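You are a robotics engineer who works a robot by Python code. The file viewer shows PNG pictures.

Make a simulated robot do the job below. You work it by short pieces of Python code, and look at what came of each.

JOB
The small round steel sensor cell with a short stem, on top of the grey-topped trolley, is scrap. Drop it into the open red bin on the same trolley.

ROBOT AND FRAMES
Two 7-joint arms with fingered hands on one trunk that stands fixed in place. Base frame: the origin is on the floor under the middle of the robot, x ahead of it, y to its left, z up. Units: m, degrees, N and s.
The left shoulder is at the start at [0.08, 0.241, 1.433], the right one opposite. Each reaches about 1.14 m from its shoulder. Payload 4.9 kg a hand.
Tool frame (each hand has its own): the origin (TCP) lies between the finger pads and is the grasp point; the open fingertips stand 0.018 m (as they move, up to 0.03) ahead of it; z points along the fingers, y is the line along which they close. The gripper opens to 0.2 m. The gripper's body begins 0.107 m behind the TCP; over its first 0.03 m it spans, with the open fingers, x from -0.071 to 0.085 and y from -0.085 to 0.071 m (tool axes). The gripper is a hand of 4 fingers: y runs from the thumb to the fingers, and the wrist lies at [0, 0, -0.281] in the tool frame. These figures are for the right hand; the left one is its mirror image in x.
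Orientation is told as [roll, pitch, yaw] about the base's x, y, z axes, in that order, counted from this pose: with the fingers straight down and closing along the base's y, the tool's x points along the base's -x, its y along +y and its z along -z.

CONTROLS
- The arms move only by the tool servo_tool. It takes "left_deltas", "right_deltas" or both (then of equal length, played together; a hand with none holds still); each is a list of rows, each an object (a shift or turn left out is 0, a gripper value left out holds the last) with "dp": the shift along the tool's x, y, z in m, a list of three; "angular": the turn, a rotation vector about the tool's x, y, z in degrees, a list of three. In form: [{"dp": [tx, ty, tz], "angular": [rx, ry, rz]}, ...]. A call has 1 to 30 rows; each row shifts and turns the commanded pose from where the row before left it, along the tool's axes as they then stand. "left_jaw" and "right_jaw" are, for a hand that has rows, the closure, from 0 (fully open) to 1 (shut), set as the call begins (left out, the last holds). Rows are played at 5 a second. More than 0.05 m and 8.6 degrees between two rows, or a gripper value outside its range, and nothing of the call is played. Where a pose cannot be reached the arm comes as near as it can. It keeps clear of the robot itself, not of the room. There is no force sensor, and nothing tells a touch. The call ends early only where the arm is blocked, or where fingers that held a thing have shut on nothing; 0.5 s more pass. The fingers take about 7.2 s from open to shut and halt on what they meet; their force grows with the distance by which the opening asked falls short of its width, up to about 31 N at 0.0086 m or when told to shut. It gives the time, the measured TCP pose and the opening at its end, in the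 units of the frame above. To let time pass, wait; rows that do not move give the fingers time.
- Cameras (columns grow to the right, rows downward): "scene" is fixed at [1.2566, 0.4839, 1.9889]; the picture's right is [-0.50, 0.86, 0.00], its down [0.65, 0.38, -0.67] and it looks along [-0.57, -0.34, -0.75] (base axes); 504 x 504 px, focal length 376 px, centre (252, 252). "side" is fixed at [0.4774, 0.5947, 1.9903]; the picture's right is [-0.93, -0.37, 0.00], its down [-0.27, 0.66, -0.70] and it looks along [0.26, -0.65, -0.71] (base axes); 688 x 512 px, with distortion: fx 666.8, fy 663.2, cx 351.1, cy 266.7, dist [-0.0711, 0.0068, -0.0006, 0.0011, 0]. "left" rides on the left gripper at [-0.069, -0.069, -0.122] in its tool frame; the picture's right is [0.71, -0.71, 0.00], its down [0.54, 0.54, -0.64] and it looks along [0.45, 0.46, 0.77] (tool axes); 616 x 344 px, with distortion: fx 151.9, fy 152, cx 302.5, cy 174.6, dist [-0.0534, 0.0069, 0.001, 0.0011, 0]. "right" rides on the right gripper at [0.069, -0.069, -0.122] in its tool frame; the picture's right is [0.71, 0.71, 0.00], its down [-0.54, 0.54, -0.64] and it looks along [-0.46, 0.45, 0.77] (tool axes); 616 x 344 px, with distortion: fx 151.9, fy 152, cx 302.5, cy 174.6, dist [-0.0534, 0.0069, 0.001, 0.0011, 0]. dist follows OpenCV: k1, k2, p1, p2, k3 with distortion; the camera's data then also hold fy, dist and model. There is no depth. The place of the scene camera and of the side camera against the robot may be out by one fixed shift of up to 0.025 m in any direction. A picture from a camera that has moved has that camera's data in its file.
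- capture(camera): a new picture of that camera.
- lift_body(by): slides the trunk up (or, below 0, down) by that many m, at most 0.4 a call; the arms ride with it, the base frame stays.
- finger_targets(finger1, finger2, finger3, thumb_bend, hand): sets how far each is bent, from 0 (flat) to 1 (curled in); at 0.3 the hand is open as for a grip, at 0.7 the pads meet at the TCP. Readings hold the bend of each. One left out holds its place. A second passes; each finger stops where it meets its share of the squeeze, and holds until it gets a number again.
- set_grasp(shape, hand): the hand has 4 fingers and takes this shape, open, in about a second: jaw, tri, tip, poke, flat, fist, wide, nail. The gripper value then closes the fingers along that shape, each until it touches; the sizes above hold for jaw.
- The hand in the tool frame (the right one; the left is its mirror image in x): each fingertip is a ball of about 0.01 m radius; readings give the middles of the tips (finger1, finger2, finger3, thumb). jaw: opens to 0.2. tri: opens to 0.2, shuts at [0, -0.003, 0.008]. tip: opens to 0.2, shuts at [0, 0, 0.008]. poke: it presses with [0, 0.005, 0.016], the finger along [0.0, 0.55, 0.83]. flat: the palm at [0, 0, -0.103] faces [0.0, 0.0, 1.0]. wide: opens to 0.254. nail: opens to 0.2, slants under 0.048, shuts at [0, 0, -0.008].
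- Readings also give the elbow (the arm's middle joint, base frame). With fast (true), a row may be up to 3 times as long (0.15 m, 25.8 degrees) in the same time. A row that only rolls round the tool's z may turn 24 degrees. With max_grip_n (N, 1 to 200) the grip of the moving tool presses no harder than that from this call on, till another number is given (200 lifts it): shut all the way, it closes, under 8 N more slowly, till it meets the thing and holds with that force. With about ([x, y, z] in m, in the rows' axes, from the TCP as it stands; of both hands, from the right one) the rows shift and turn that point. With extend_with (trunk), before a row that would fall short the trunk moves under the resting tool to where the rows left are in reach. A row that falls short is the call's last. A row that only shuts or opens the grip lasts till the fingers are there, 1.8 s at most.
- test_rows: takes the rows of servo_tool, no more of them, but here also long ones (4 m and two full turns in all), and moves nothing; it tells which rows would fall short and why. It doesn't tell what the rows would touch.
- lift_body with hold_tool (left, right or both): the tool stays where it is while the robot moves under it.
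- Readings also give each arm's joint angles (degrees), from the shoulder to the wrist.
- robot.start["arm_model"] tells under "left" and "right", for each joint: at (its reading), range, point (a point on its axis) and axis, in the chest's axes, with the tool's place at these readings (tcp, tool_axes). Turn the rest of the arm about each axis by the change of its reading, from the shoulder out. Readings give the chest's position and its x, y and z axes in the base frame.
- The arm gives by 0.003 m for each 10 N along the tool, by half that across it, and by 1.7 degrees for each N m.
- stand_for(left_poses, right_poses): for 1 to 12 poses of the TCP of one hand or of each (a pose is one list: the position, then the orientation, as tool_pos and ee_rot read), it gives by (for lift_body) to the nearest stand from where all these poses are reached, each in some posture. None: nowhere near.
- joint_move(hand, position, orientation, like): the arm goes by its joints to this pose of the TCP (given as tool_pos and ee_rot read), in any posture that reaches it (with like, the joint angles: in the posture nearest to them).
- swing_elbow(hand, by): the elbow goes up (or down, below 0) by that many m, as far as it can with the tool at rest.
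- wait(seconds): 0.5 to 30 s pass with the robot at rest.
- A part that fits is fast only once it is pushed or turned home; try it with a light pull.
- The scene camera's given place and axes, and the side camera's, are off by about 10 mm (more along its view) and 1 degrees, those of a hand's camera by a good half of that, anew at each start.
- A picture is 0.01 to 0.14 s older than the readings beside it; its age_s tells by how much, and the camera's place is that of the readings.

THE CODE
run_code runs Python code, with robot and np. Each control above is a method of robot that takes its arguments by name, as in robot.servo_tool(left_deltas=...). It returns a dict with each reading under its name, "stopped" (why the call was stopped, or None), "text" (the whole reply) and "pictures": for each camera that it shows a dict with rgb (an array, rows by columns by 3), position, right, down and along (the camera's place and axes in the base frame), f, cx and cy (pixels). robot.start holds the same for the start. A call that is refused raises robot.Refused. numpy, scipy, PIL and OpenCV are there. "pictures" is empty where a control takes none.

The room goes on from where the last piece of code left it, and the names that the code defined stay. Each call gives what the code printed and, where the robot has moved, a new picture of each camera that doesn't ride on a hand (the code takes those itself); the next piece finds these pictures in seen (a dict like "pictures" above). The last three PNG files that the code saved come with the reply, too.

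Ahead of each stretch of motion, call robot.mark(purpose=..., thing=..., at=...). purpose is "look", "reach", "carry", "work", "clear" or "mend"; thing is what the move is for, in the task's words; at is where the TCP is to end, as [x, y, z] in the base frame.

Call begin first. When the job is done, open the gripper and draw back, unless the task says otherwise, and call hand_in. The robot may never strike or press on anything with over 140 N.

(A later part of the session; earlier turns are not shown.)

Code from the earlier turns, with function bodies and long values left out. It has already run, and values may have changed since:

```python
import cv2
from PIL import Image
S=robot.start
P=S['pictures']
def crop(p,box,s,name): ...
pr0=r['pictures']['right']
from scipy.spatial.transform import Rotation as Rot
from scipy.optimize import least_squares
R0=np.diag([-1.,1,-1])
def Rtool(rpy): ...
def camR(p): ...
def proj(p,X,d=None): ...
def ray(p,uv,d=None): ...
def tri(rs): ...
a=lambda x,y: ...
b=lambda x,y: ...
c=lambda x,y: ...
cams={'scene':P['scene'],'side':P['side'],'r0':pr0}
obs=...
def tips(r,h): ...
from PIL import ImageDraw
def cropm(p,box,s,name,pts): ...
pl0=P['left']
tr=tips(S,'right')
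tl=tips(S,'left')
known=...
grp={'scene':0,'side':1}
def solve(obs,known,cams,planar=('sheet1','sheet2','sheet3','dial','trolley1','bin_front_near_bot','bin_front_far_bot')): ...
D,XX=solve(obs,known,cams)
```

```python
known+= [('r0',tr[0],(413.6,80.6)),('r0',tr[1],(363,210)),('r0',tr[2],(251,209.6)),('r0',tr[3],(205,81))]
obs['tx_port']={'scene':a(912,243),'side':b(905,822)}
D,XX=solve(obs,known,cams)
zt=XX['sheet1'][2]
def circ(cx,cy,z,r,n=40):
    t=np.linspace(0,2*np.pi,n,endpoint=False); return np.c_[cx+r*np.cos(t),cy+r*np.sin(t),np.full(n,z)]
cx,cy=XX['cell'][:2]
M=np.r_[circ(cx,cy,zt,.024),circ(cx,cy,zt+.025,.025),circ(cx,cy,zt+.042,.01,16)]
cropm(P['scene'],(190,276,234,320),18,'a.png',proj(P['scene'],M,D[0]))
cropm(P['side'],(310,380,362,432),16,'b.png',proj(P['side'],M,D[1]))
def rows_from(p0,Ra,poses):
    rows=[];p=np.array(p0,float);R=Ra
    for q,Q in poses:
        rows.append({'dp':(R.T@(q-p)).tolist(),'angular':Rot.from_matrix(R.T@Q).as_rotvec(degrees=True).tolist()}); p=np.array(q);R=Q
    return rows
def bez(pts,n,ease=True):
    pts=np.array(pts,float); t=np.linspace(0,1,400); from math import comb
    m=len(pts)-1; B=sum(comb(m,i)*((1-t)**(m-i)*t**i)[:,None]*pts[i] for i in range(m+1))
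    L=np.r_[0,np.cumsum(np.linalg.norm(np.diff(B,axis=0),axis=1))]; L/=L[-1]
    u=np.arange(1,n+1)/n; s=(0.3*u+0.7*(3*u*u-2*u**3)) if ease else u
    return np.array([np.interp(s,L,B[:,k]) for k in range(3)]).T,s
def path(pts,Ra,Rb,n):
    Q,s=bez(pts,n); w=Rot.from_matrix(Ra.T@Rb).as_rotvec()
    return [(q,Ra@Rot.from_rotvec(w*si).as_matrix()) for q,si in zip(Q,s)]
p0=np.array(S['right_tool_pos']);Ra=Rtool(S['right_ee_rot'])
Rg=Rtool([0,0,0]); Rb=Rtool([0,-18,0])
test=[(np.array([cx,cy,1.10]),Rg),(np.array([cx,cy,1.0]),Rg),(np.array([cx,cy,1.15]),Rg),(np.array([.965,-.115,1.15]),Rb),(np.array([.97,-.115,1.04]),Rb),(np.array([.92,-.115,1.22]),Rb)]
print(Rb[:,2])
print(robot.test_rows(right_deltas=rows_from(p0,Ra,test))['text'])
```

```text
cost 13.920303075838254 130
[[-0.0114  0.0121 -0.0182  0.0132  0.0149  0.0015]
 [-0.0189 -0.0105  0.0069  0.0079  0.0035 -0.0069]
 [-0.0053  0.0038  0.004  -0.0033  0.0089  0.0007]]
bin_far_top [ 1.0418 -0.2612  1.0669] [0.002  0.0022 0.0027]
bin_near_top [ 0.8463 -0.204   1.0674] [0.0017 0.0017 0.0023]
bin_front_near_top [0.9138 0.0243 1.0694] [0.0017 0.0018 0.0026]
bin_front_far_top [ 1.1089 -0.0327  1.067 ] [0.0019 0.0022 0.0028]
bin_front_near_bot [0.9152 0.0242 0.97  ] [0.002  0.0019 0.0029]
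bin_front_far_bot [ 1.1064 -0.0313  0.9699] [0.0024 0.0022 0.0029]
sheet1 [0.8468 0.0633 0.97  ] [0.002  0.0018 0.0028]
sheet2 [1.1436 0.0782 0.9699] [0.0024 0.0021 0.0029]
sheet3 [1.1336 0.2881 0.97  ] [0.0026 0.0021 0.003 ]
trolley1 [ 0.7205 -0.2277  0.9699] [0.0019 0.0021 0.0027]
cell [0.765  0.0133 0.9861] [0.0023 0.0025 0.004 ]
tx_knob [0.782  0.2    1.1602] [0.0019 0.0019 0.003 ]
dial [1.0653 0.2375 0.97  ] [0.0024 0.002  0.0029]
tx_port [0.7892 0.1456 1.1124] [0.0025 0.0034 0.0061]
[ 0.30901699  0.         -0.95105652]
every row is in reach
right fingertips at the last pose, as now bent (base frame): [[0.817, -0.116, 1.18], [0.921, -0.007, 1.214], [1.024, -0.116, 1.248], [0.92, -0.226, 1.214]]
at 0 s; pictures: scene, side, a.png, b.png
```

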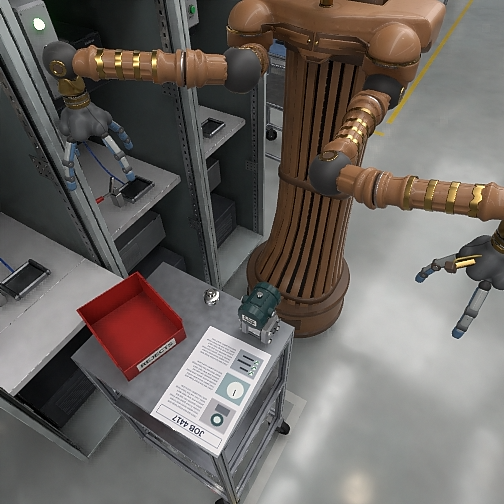

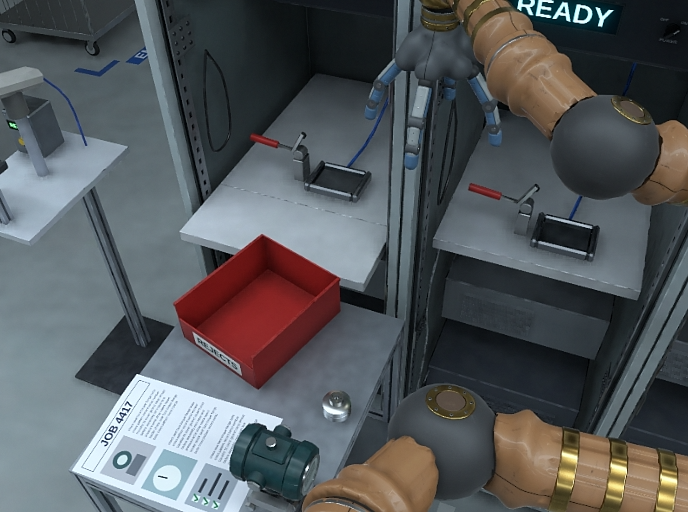

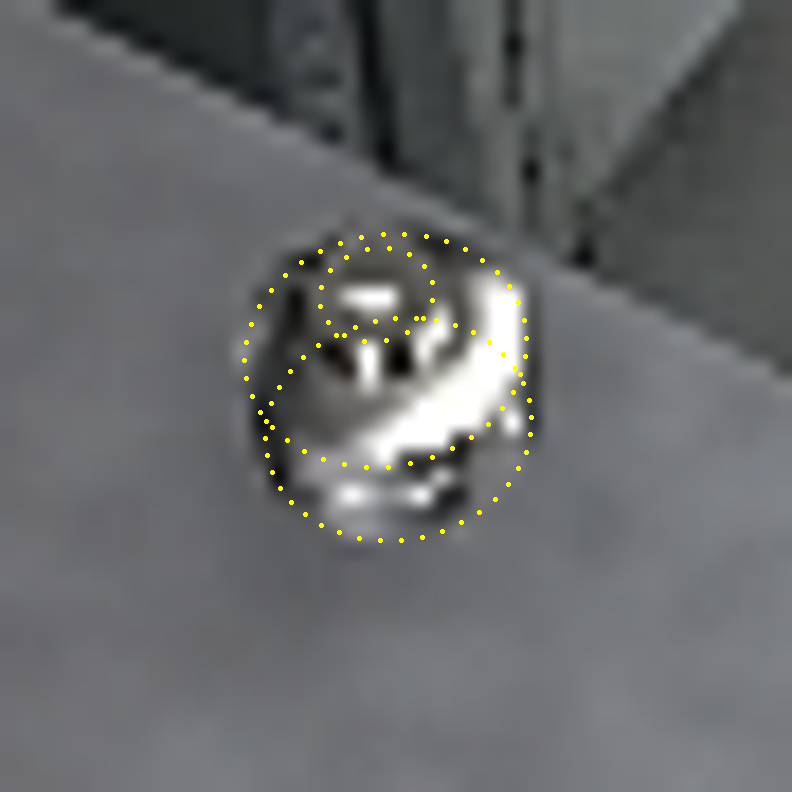

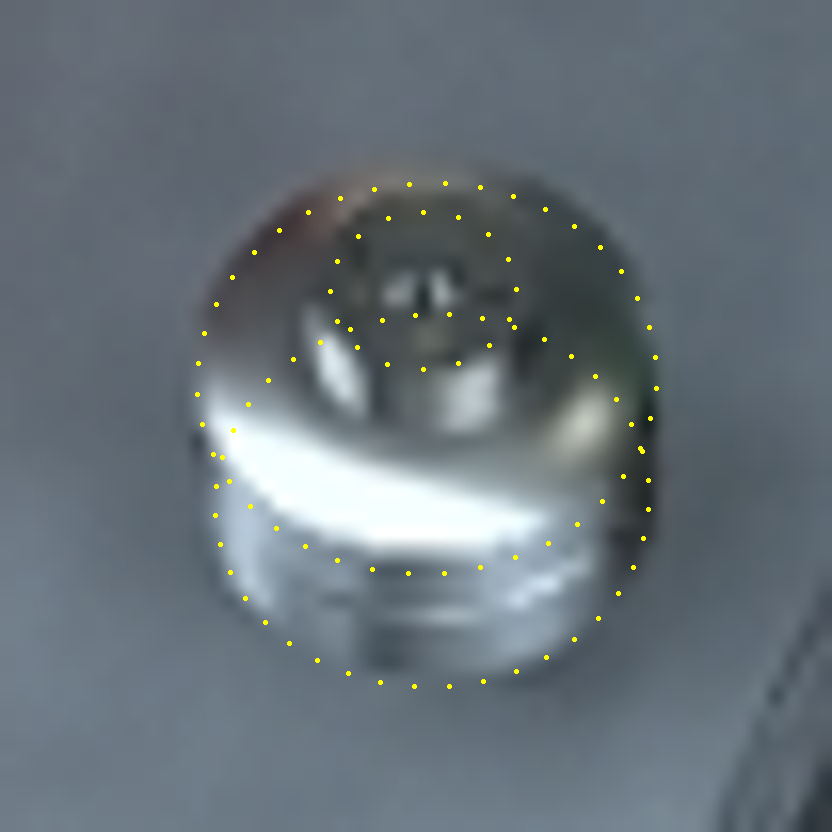

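```python
pa=np.array([cx,cy,1.065])
poses=path([p0,[0.75,-0.12,1.32],[cx,cy,1.23],pa],Ra,Rg,21)
rows=rows_from(p0,Ra,poses)
print(max(np.linalg.norm(r['dp']) for r in rows))
t=robot.test_rows(right_deltas=rows)['text']; print(t)
assert 'every row is in reach' in t
robot.mark(purpose='reach',thing='small round steel sensor cell',at=[cx,cy,1.001])
r1=robot.servo_tool(right_deltas=rows,right_jaw=0.6)
print(r1['text'])
pr1=robot.capture(camera='right')['pictures']['right']
M=np.r_[circ(cx,cy,zt,.024),circ(cx,cy,zt+.027,.025),circ(cx,cy,zt+.042,.01,16)]
cropm(pr1,(190,50,430,240),5,'a.png',proj(pr1,np.r_[M,tips(r1,'right')],D[2]))
cropm(pr1,(0,0,616,344),2,'b.png',proj(pr1,np.array(list(XX.values())),D[2]))
```

```text
0.03305107959676218
every row is in reach
right fingertips at the last pose, as now bent (base frame): [[0.655, 0.013, 1.058], [0.764, 0.122, 1.058], [0.873, 0.013, 1.059], [0.763, -0.097, 1.058]]
t: 5.2
left_tool_pos: [0.5865, 0.6587, 1.2448]
left_ee_rot: [-0.1, 0.2, -0.1]
left_opening: 0.1996
left_shape: jaw
left_bend: [0.3, 0.3, 0.3, 0.3]
left_fingertips: [[-0.11, 0.0001, 0.008], [0.0006, 0.1101, 0.008], [0.1098, -0.0002, 0.0076], [-0.0005, -0.11, 0.0077]]
left_joint angles: [-2.9, 87.0, 74.4, 92.4, -87.4, -105.7, 1.3]
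left_elbow: [0.5293, 0.2565, 1.4213]
right_tool_pos: [0.76, 0.0134, 1.0658]
right_ee_rot: [-0.1, -0.2, -0.1]
right_opening: 0.0796
right_shape: jaw
right_bend: [0.54, 0.54, 0.54, 0.54]
right_fingertips: [[0.0499, 0.0004, 0.0077], [-0.0003, 0.0504, 0.0083], [-0.0509, 0.0001, 0.0072], [0.0001, -0.05, 0.0089]]
right_joint angles: [-57.2, 88.1, 98.5, 77.2, 90.2, 81.0, 69.9]
right_elbow: [0.3535, 0.1133, 1.4116]
right joints allow a turn about the tool's z of: [100.0, -240.0]
trunk travel left (down, up): [-0.451, 0.389]
chest position: [0.0075, 0.0041, 1.4342]
chest axes: [[1.0, 0.0, -0.0052], [0.0, 1.0, -0.0025], [0.0052, 0.0025, 1.0]]
at 5 s; pictures: scene, side, a.png, b.png
```

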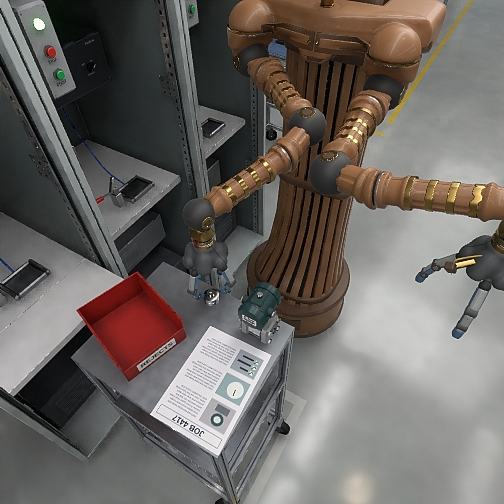

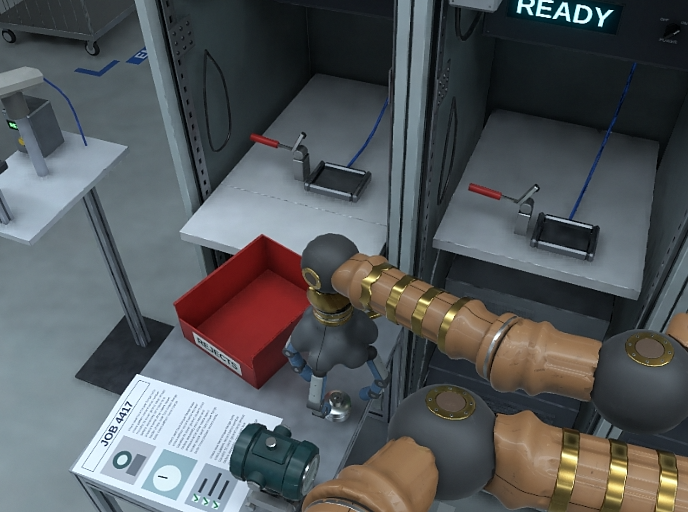

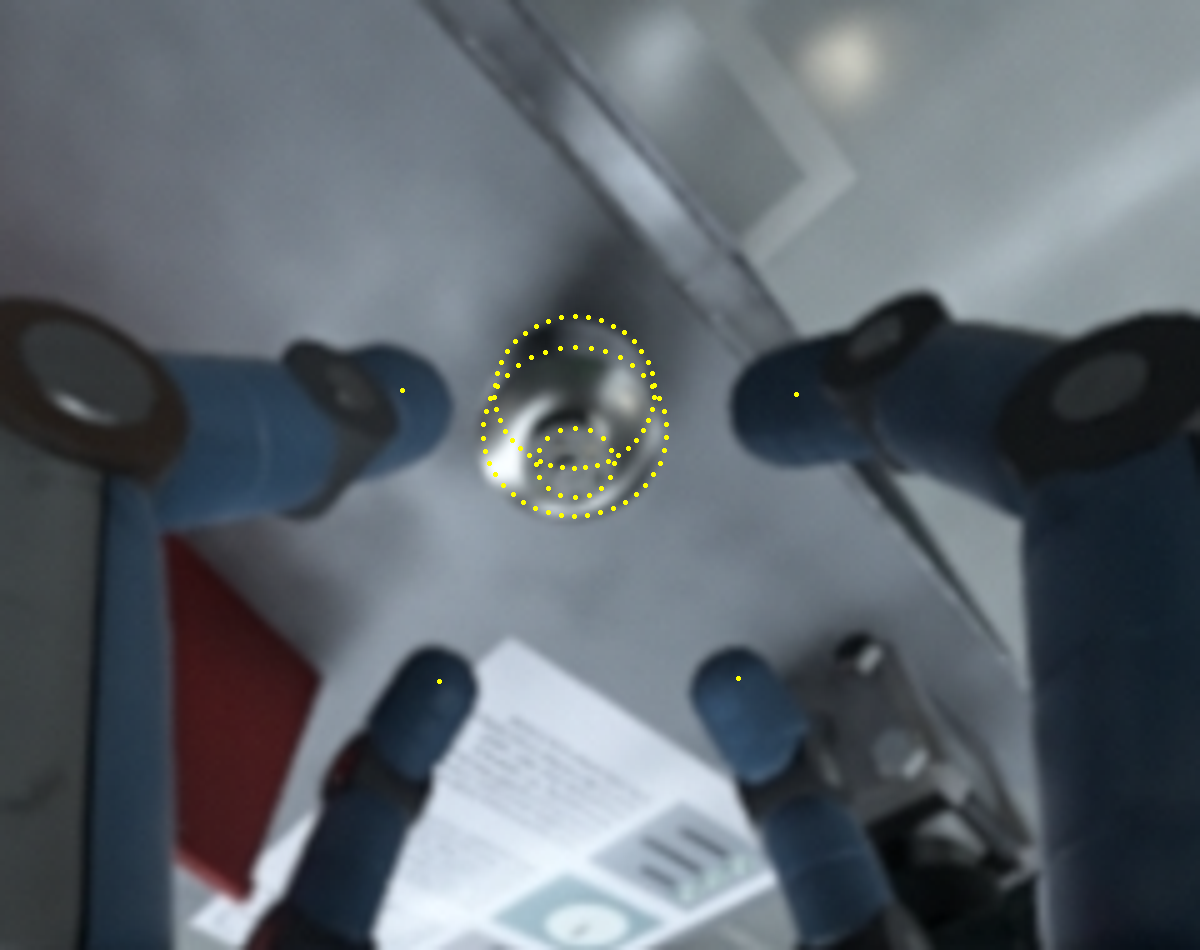

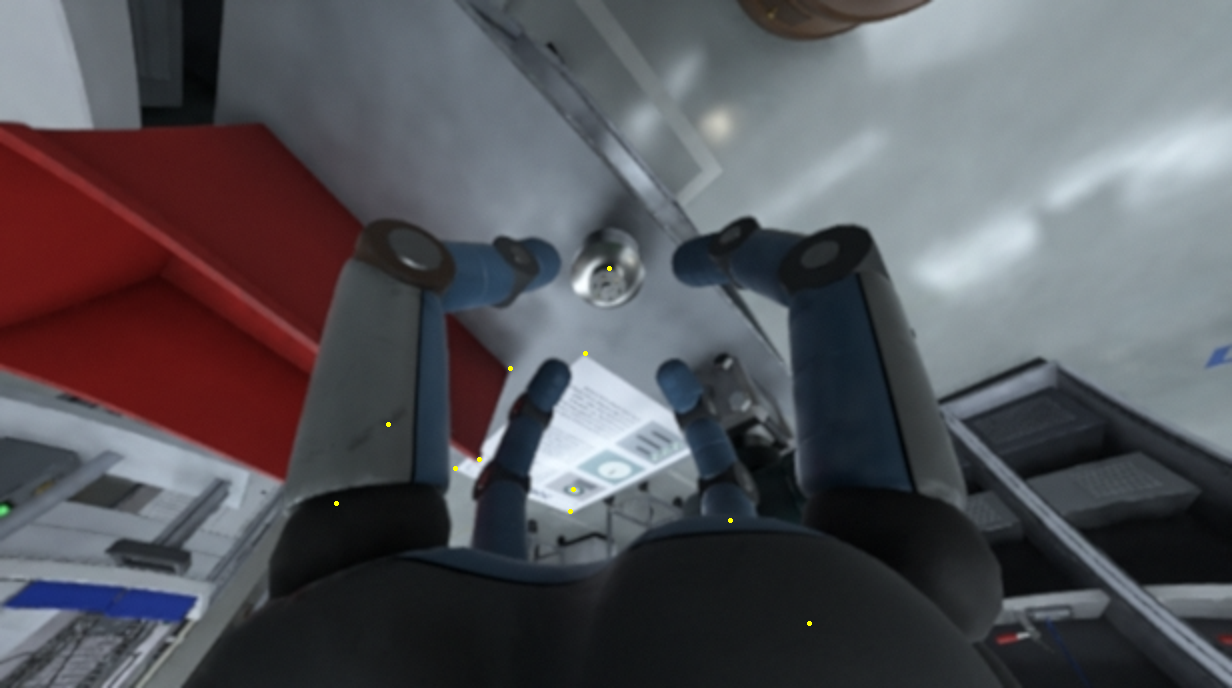

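```python
p1=np.array(r1['right_tool_pos']);R1=Rtool(r1['right_ee_rot'])
pg=np.array([0.7658,0.0127,0.9925])
poses=path([p1,[pg[0],pg[1],1.04],[pg[0],pg[1],1.02],pg],R1,R1,7)
robot.mark(purpose='reach',thing='small round steel sensor cell',at=pg.tolist())
r2=robot.servo_tool(right_deltas=rows_from(p1,R1,poses))
def show(r):
    print({k:r[k] for k in r if k.startswith('right') or k in('t','stopped')})
show(r2)
pr2=robot.capture(camera='right')['pictures']['right']
cropm(pr2,(190,50,430,240),5,'a.png',proj(pr2,np.r_[M,tips(r2,'right')],D[2]))
```

```text
{'stopped': None, 't': 7.0, 'right_tool_pos': [0.7688, 0.0123, 0.9945], 'right_ee_rot': [-0.2, -0.1, -0.1], 'right_opening': 0.0796, 'right_shape': 'jaw', 'right_bend': [0.54, 0.54, 0.54, 0.54], 'right_fingertips': [[0.0499, 0.0004, 0.0077], [-0.0003, 0.0504, 0.0083], [-0.0509, 0.0001, 0.0072], [0.0001, -0.05, 0.0089]], 'right_joint angles': [-54.9, 83.3, 101.7, 72.5, 93.1, 76.6, 71.4], 'right_elbow': [0.3675, 0.0968, 1.3746], "right joints allow a turn about the tool's z of": [100.0, -240.0]}
at 7 s; pictures: scene, side, a.png
```

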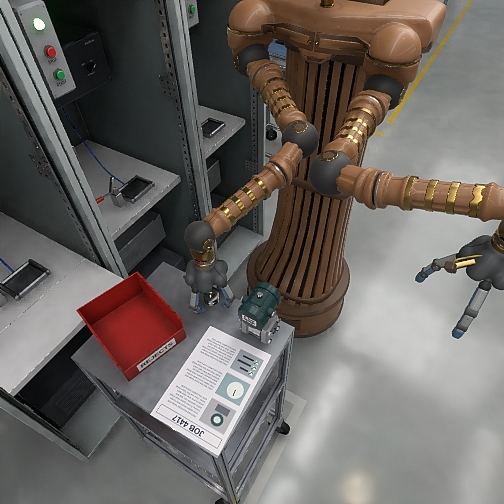

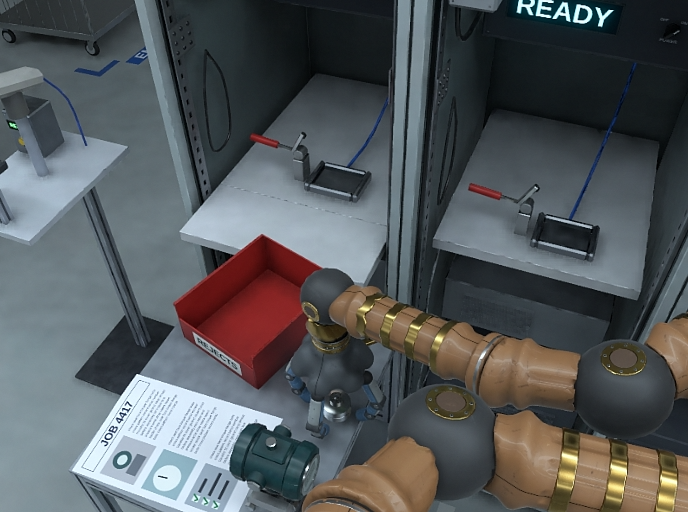

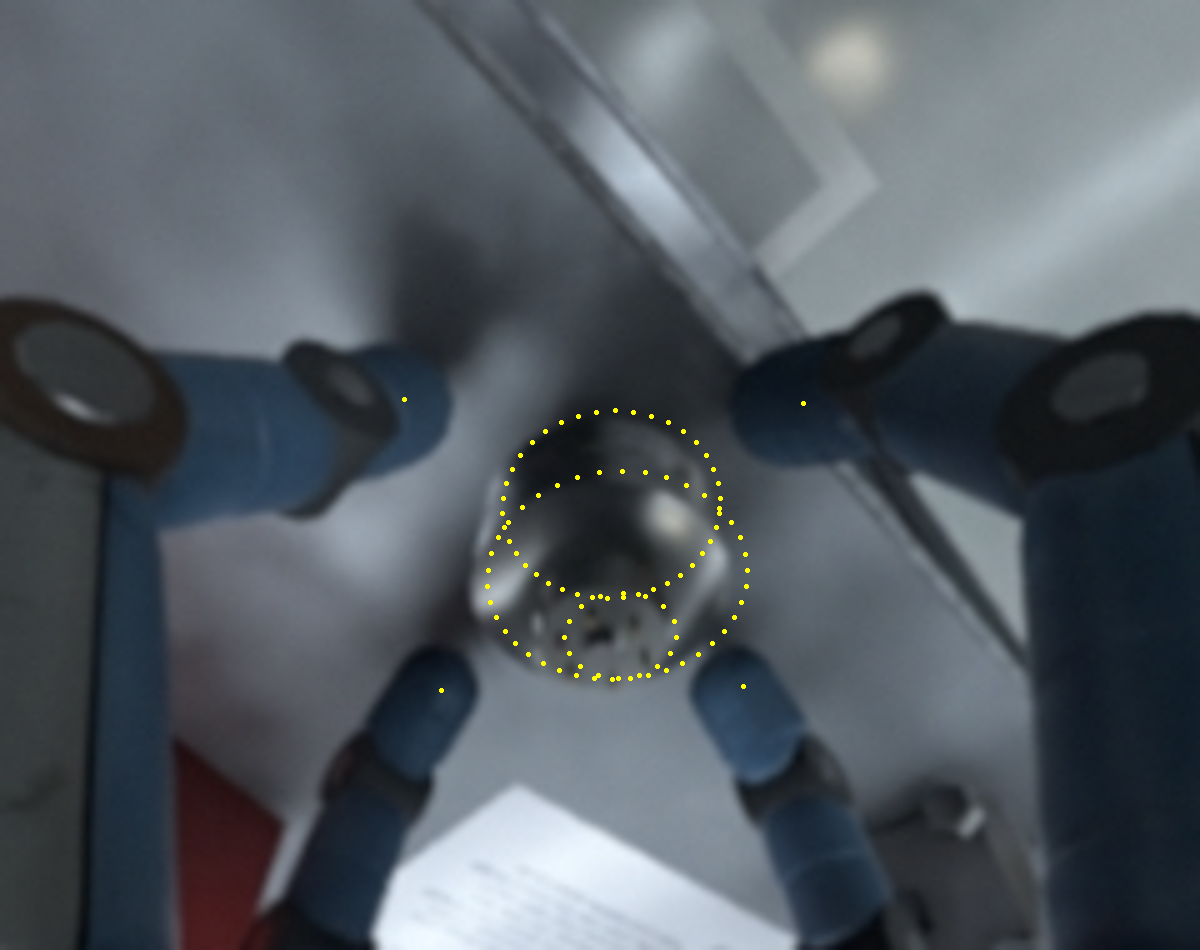

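```python
robot.mark(purpose='reach',thing='small round steel sensor cell',at=[0.768,0.0123,0.9925])
r3=robot.servo_tool(right_deltas=[{'dp':[0.001,0,0.002]}]+[{'dp':[0,0,0]}]*6,right_jaw=1.0,max_grip_n=25)
show(r3)
pr3=robot.capture(camera='right')['pictures']['right']
cropm(pr3,(190,50,430,240),5,'a.png',proj(pr3,tips(r3,'right'),D[2]))
```

```text
{'stopped': None, 't': 8.8, 'right_tool_pos': [0.7683, 0.0123, 0.9903], 'right_ee_rot': [-0.1, -0.2, -0.1], 'right_opening': 0.0462, 'right_shape': 'jaw', 'right_bend': [0.6, 0.62, 0.62, 0.6], 'right_fingertips': [[0.0362, 0.0, 0.008], [-0.0006, 0.0309, 0.0082], [-0.0287, 0.0005, 0.0079], [0.0003, -0.0329, 0.0079]], 'right_joint angles': [-54.9, 83.2, 101.8, 72.5, 93.3, 76.4, 71.4], 'right_elbow': [0.3653, 0.0945, 1.3734], "right joints allow a turn about the tool's z of": [100.0, -240.0]}
at 9 s; pictures: scene, side, a.png
```

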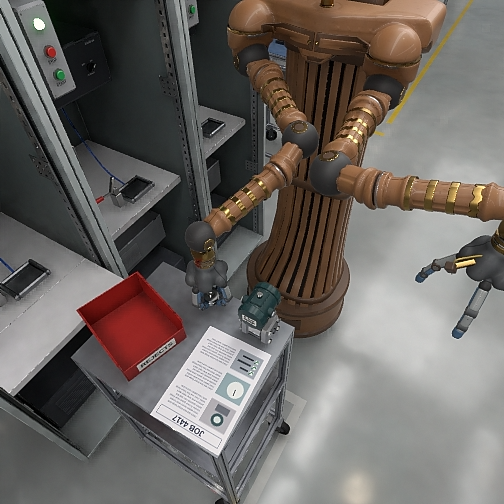

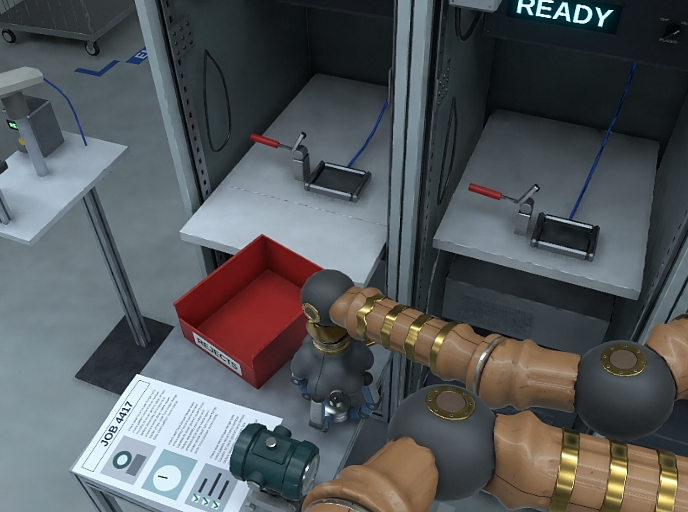

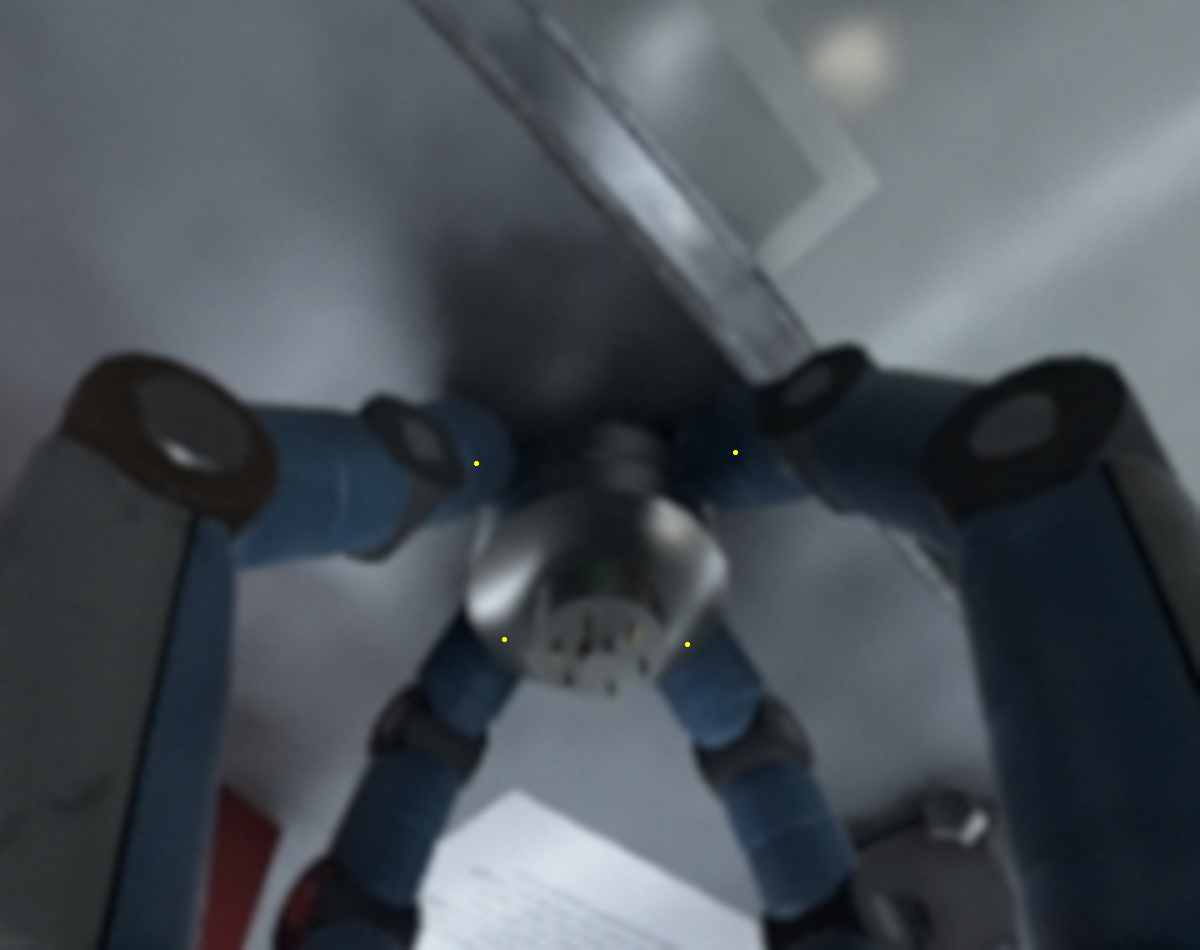

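```python
p3=np.array(r3['right_tool_pos']);R3=Rtool(r3['right_ee_rot'])
def intool(p,r,uv,ax,val):
    c_,v=ray(p,uv,D[2]); R=Rtool(r['right_ee_rot']); c_=R.T@(c_-np.array(r['right_tool_pos'])); v=R.T@v
    return (c_+v*(val-c_[ax])/v[ax]).round(4)
f5=lambda x,y:(190+x/5,50+y/5)
print(intool(pr3,r3,f5(190,420),0,.014),intool(pr3,r3,f5(420,438),0,.012),intool(pr3,r3,f5(1015,425),1,-.014))
print(intool(pr2,r2,f5(85,372),0,.014),intool(pr2,r2,f5(342,385),0,.012))
B=np.array([XX[k] for k in('bin_near_top','bin_front_near_top','bin_front_far_top','bin_far_top')]); bc=B.mean(0); print(bc)
W=np.array([[*(B[i,:2]+(B[(i+1)%4,:2]-B[i,:2])*s),z] for i in range(4) for s in np.linspace(0,1,50) for z in np.linspace(.97,1.07,21)])
def handpts(extra=0):
    H=[]
    for d in([1,0],[0,1],[-1,0],[0,-1]):
        ch=np.array([[.035+extra,.008,.011],[.048+extra,-.008,.013],[.075+extra*.7,-.042,.016],[.055,-.115,.02]])
        for i in range(3):
            for s in np.linspace(0,1,5):
                q=ch[i]*(1-s)+ch[i+1]*s; H.append([d[0]*q[0],d[1]*q[0],q[1],q[2]])
    H+=[[.069,-.069,-.122,.025],[0,0,0.005,.031]]
    return np.array(H)
from scipy.spatial import cKDTree
T=cKDTree(W)
def clr(q,Q,extra=0):
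    H=handpts(extra); return (T.query(q+H[:,:3]@Q.T)[0]-H[:,3]).min()
Rb=Rot.from_euler('y',-17,degrees=True).as_matrix()@Rtool([0,0,28])
pb=np.array([0.985,-0.12,1.025])
for nm,Q in(('yaw0',Rtool([0,-17,0])),('yaw28',Rb)): print(nm,clr(pb,Q),clr(pb,Q,.015))
Qs,s=bez([p3,p3+[0,0,.15],[.78,-.01,1.24],[.97,-.125,1.23],[.975,-.12,1.16],pb],24)
w=Rot.from_matrix(R3.T@Rb).as_rotvec()
u=np.clip((s-.08)/.65,0,1); u=3*u*u-2*u**3
carry=[(q,R3@Rot.from_rotvec(w*k).as_matrix()) for q,k in zip(Qs,u)]
for q,Q in carry: print(q.round(3),round(clr(q,Q),3),round(np.linalg.norm(q-.281*Q[:,2]-[.08,-.241,1.433]),3))
rows=rows_from(p3,R3,carry)
print(max(np.linalg.norm(r['dp']) for r in rows),max(np.linalg.norm(r['angular']) for r in rows))
print(robot.test_rows(right_deltas=rows)['text'])
```

```text
[ 0.014  -0.073  -0.0546] [ 0.012  -0.0497 -0.0225] [ 0.0694 -0.014  -0.0506]
[ 0.014  -0.081  -0.0578] [ 0.012  -0.062  -0.0256]
[ 0.97769798 -0.11837436  1.0676838 ]
yaw0 0.011217867104574303 0.0030288039420883622
yaw28 0.027203691030230626 0.02233497604926847
[0.768 0.012 0.999] 0.048 0.749
[0.768 0.012 1.01 ] 0.048 0.746
[0.769 0.012 1.025] 0.048 0.744
[0.77  0.011 1.042] 0.049 0.741
[0.771 0.009 1.062] 0.055 0.738
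[0.774 0.006 1.084] 0.066 0.735
[0.78  0.002 1.107] 0.077 0.731
[ 0.788 -0.005  1.13 ] 0.085 0.73
[ 0.801 -0.014  1.152] 0.091 0.73
[ 0.818 -0.026  1.171] 0.092 0.733
[ 0.838 -0.039  1.185] 0.091 0.739
[ 0.861 -0.054  1.193] 0.09 0.747
[ 0.886 -0.07   1.194] 0.088 0.758
[ 0.91  -0.084  1.189] 0.087 0.771
[ 0.932 -0.097  1.178] 0.085 0.785
[ 0.95  -0.107  1.161] 0.079 0.799
[ 0.963 -0.113  1.14 ] 0.07 0.811
[ 0.972 -0.117  1.118] 0.059 0.82
[ 0.977 -0.119  1.097] 0.045 0.827
[ 0.98  -0.12   1.077] 0.034 0.832
[ 0.982 -0.12   1.059] 0.029 0.835
[ 0.983 -0.12   1.045] 0.029 0.839
[ 0.984 -0.12   1.033] 0.027 0.841
[ 0.985 -0.12   1.025] 0.027 0.843
0.02869984777384267 4.168443770025902
every row is in reach
right fingertips at the last pose, as now bent (base frame): [[0.957, -0.137, 1.008], [0.973, -0.093, 1.013], [1.012, -0.106, 1.025], [1.002, -0.149, 1.022]]
at 9 s; pictures: scene, side
```

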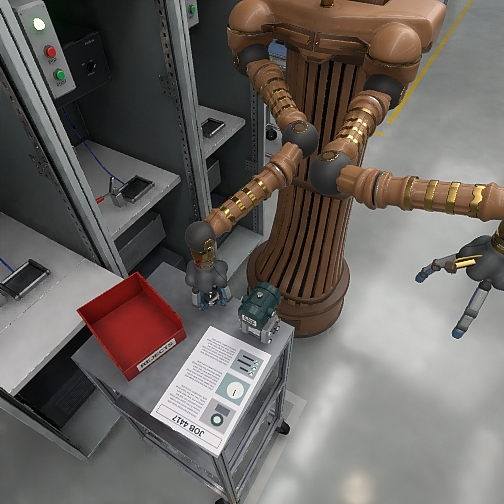

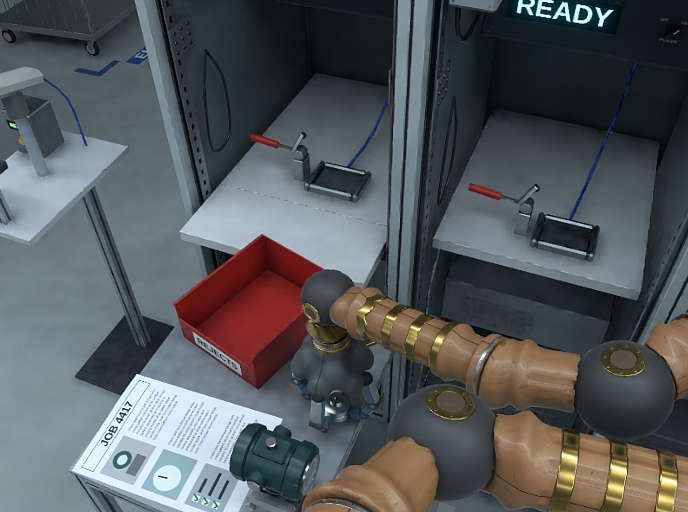

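```python
Rb=Rot.from_euler('y',-18,degrees=True).as_matrix()@Rtool([0,0,28])
pb=np.array([0.985,-0.12,1.025])
Qs,s=bez([p3,p3+[0,0,.13],[.78,-.01,1.20],[.97,-.125,1.19],[.975,-.12,1.14],pb],23)
w=Rot.from_matrix(R3.T@Rb).as_rotvec()
u=np.clip((s-.08)/.68,0,1); u=3*u*u-2*u**3
carry=[(q,R3@Rot.from_rotvec(w*k).as_matrix()) for q,k in zip(Qs,u)]
cl=[round(clr(q,Q),3) for q,Q in carry]; print(cl); assert min(cl)>.02
rows=rows_from(p3,R3,carry)
assert 'every row is in reach' in robot.test_rows(right_deltas=rows)['text']
robot.mark(purpose='carry',thing='small round steel sensor cell',at=pb.tolist())
r4=robot.servo_tool(right_deltas=rows)
show(r4)
pr4=robot.capture(camera='right')['pictures']['right']
cropm(pr4,(0,0,616,344),2,'a.png',[])
```

```text
[np.float64(0.048), np.float64(0.048), np.float64(0.048), np.float64(0.048), np.float64(0.052), np.float64(0.062), np.float64(0.07), np.float64(0.073), np.float64(0.073), np.float64(0.068), np.float64(0.062), np.float64(0.058), np.float64(0.057), np.float64(0.059), np.float64(0.059), np.float64(0.057), np.float64(0.051), np.float64(0.04), np.float64(0.031), np.float64(0.028), np.float64(0.027), np.float64(0.027), np.float64(0.026)]
{'stopped': 'stopped in row 10 (right hand): the held thing left the tool; the commanded pose is now the measured one', 't': 11.1, 'right_tool_pos': [0.8223, -0.0276, 1.1455], 'right_ee_rot': [-2.5, -7.2, 11.8], 'right_opening': 0.0297, 'right_shape': 'jaw', 'right_bend': [0.64, 0.65, 0.66, 0.64], 'right_fingertips': [[0.0258, -0.0005, 0.0069], [-0.0005, 0.0222, 0.0085], [-0.022, -0.0007, 0.0081], [0.0004, -0.0257, 0.008]], 'right_joint angles': [-53.5, 91.7, 93.1, 76.1, 89.9, 79.8, 55.6], 'right_elbow': [0.3808, 0.094, 1.4452], "right joints allow a turn about the tool's z of": [110.0, -230.0]}
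at 11 s; pictures: scene, side, a.png
```

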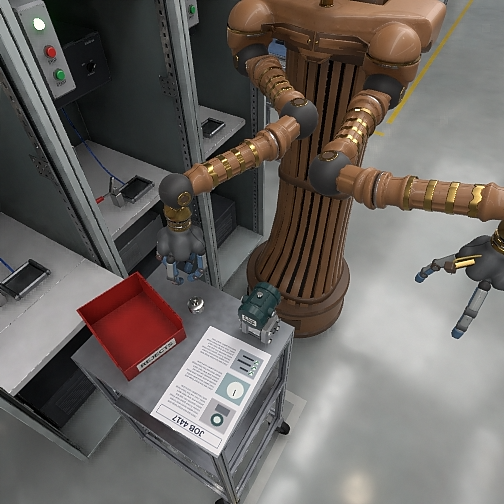

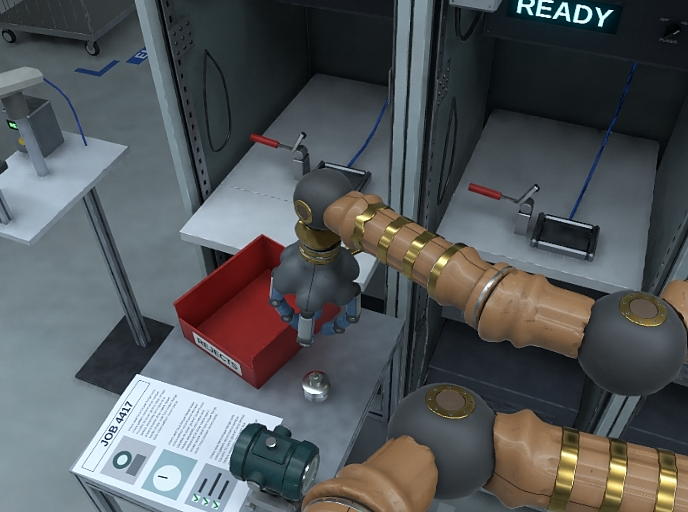

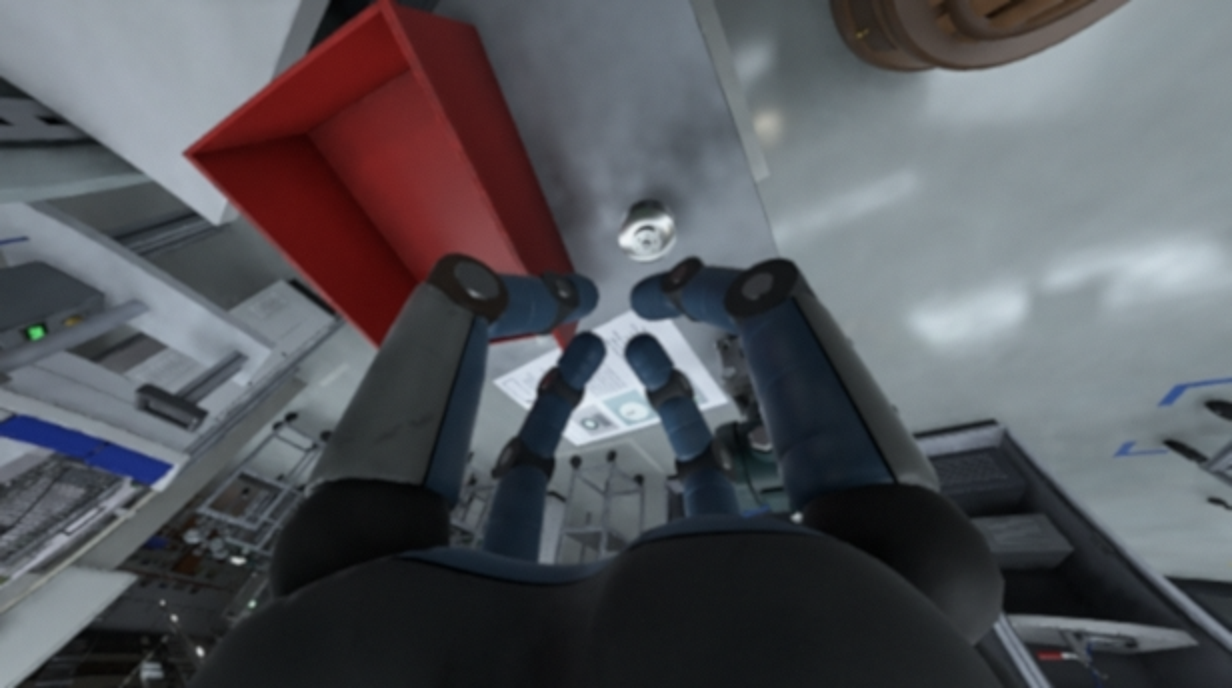

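```python
rc=robot.capture(camera='right'); print({k:v for k,v in rc.items() if k!='pictures'})
pr4b=rc['pictures']['right']
sc4=robot.capture(camera='scene')['pictures']['scene']; sd4=robot.capture(camera='side')['pictures']['side']
crop(pr4b,(270,80,370,190),10,'a.png')
crop(sd4,(290,360,342,412),16,'b.png')
im=pr3['rgb'][110:200,255:365].astype(float); im=(np.clip(im/160,0,1)**0.55*255).astype(np.uint8)
im2=pr2['rgb'][110:200,255:365].astype(float); im2=(np.clip(im2/160,0,1)**0.55*255).astype(np.uint8)
Image.fromarray(np.hstack([im2,im])).resize((220*7,90*7),Image.BICUBIC).save('c.png')
print(tri([ray(sc4,(196.3,304.8),D[0]),ray(sd4,(316,386.5),D[1]),ray(pr4b,(323.7,115),D[2])]))
print(r4['text'])
```

```text
{'stopped': None, 'text': 'taken', 'taken': ''}
(array([ 0.81546285, -0.01292628,  0.98467729]), [np.float64(0.0018965334535020267), np.float64(0.0009986793725602922), np.float64(0.001743537428991794)])
t: 11.1
left_tool_pos: [0.5872, 0.6577, 1.2457]
left_ee_rot: [-0.1, 0.2, -0.1]
left_opening: 0.1996
left_shape: jaw
left_bend: [0.3, 0.3, 0.3, 0.3]
left_fingertips: [[-0.11, 0.0001, 0.008], [0.0006, 0.1101, 0.008], [0.1098, -0.0002, 0.0076], [-0.0005, -0.11, 0.0077]]
left_joint angles: [-2.9, 86.9, 74.4, 92.4, -87.3, -105.6, 1.3]
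left_elbow: [0.5325, 0.2595, 1.4219]
right_tool_pos: [0.8223, -0.0276, 1.1455]
right_ee_rot: [-2.5, -7.2, 11.8]
right_opening: 0.0297
right_shape: jaw
right_bend: [0.64, 0.65, 0.66, 0.64]
right_fingertips: [[0.0258, -0.0005, 0.0069], [-0.0005, 0.0222, 0.0085], [-0.022, -0.0007, 0.0081], [0.0004, -0.0257, 0.008]]
right_joint angles: [-53.5, 91.7, 93.1, 76.1, 89.9, 79.8, 55.6]
right_elbow: [0.3808, 0.094, 1.4452]
right joints allow a turn about the tool's z of: [110.0, -230.0]
trunk travel left (down, up): [-0.452, 0.388]
chest position: [0.008, 0.0033, 1.4336]
chest axes: [[1.0, 0.0, -0.0058], [0.0, 1.0, -0.0019], [0.0058, 0.0019, 1.0]]
stopped in row 10 (right hand): the held thing left the tool; the commanded pose is now the measured one
at 12 s; pictures: a.png, b.png, c.png
```

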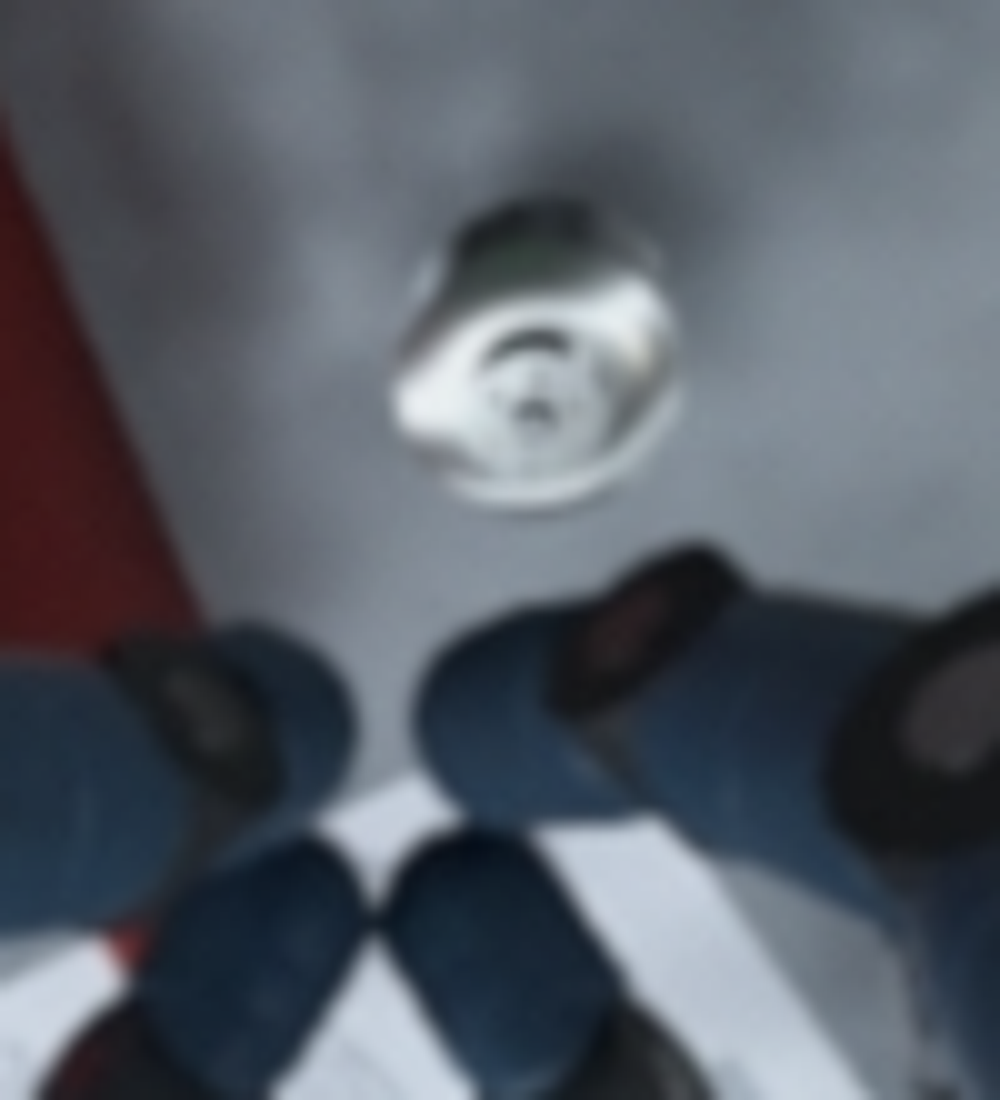

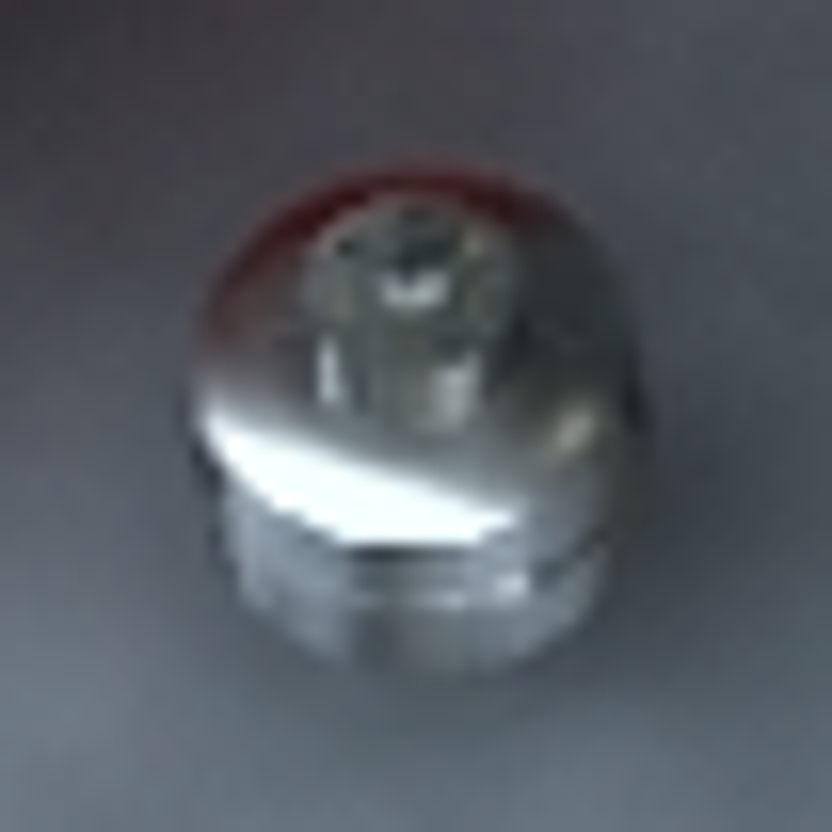

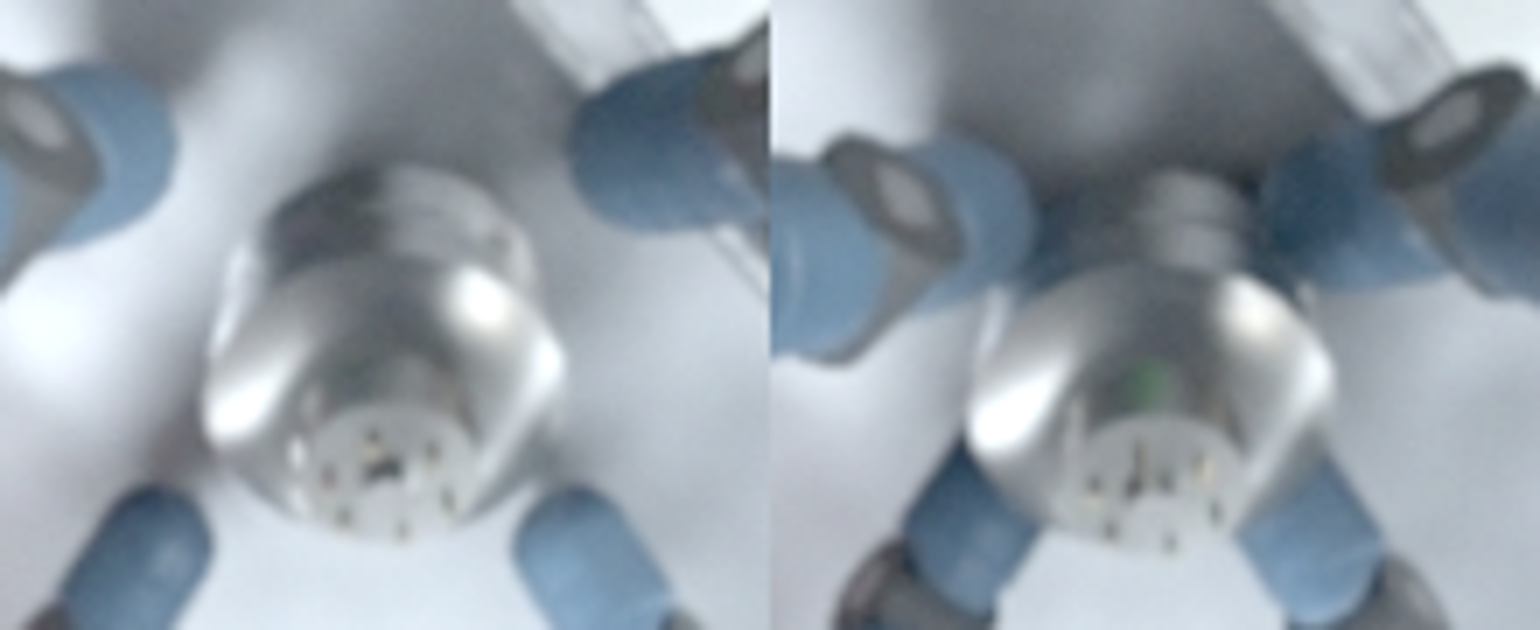

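```python
def onz(p,uv,z,d):
    c_,v=ray(p,uv,d); return c_+v*(z-c_[2])/v[2]
print('stem top',tri([ray(sd4,(290+412/16,360+280/16),D[1]),ray(pr4b,(270+53.5,80+40.8),D[2])]))
c2=np.array([0.8152,-0.0135])
n=np.array([0.959,-0.284,0]); tw=np.array([0.284,0.959,0])
Rg2=Rot.from_rotvec(-3*tw,degrees=True).as_matrix()@Rtool([0,0,28.5]); print(Rg2[:,2])
def handpts(extra=0):
    H=[]
    for d in([1,0],[0,1],[-1,0],[0,-1]):
        ch=np.array([[.033+extra,.008,.011],[.05+extra*.7,-.023,.015],[.073+extra*.5,-.055,.019],[.055,-.115,.02]])
        for i in range(3):
            for s in np.linspace(0,1,5):
                q=ch[i]*(1-s)+ch[i+1]*s; H.append([d[0]*q[0],d[1]*q[0],q[1],q[2]])
    H+=[[.069,-.069,-.122,.025],[0,0,0.005,.031]]
    return np.array(H)
p4=np.array(r4['right_tool_pos']);R4=Rtool(r4['right_ee_rot'])
pg2=np.r_[c2,0.990]-0.002*n
pa2=pg2+[0,0,.055]
Qs,s=bez([p4,[pa2[0],pa2[1],1.11],pa2],12)
w=Rot.from_matrix(R4.T@Rg2).as_rotvec(); u=np.clip(s/.85,0,1)
poses=[(q,R4@Rot.from_rotvec(w*k).as_matrix()) for q,k in zip(Qs,u)]
print([float(round(clr(q,Q,.014),3)) for q,Q in poses],clr(pg2,Rg2,.014))
rows=rows_from(p4,R4,poses)
assert 'every row is in reach' in robot.test_rows(right_deltas=rows)['text']
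robot.mark(purpose='mend',thing='small round steel sensor cell',at=pg2.tolist())
r5=robot.servo_tool(right_deltas=rows,right_jaw=0.63,max_grip_n=200)
show(r5)
pr5=robot.capture(camera='right')['pictures']['right']
M2=np.r_[circ(*c2,zt,.023),circ(*c2,zt+.027,.025),circ(*c2,zt+.042,.011,16)]
cropm(pr5,(190,50,430,240),5,'a.png',proj(pr5,np.r_[M2,tips(r5,'right')],D[2]))
```

```text
stem top (array([ 0.81617653, -0.0142262 ,  1.01011423]), [np.float64(4.4395408616040775e-05), np.float64(4.439540861606748e-05)])
[ 0.05019017 -0.01486341 -0.99862907]
[0.066, 0.061, 0.056, 0.049, 0.044, 0.04, 0.037, 0.035, 0.033, 0.03, 0.027, 0.025] 0.013323352856139174
{'stopped': None, 't': 14.7, 'right_tool_pos': [0.8113, -0.013, 1.0447], 'right_ee_rot': [-2.0, -2.2, 28.5], 'right_opening': 0.0741, 'right_shape': 'jaw', 'right_bend': [0.55, 0.55, 0.55, 0.55], 'right_fingertips': [[0.0469, 0.0006, 0.0078], [0.0003, 0.045, 0.0088], [-0.0463, 0.0003, 0.0081], [-0.0001, -0.0472, 0.0081]], 'right_joint angles': [-51.2, 85.7, 98.0, 69.6, 91.7, 77.9, 42.6], 'right_elbow': [0.3901, 0.0794, 1.395], "right joints allow a turn about the tool's z of": [120.0, -210.0]}
at 15 s; pictures: scene, side, a.png
```

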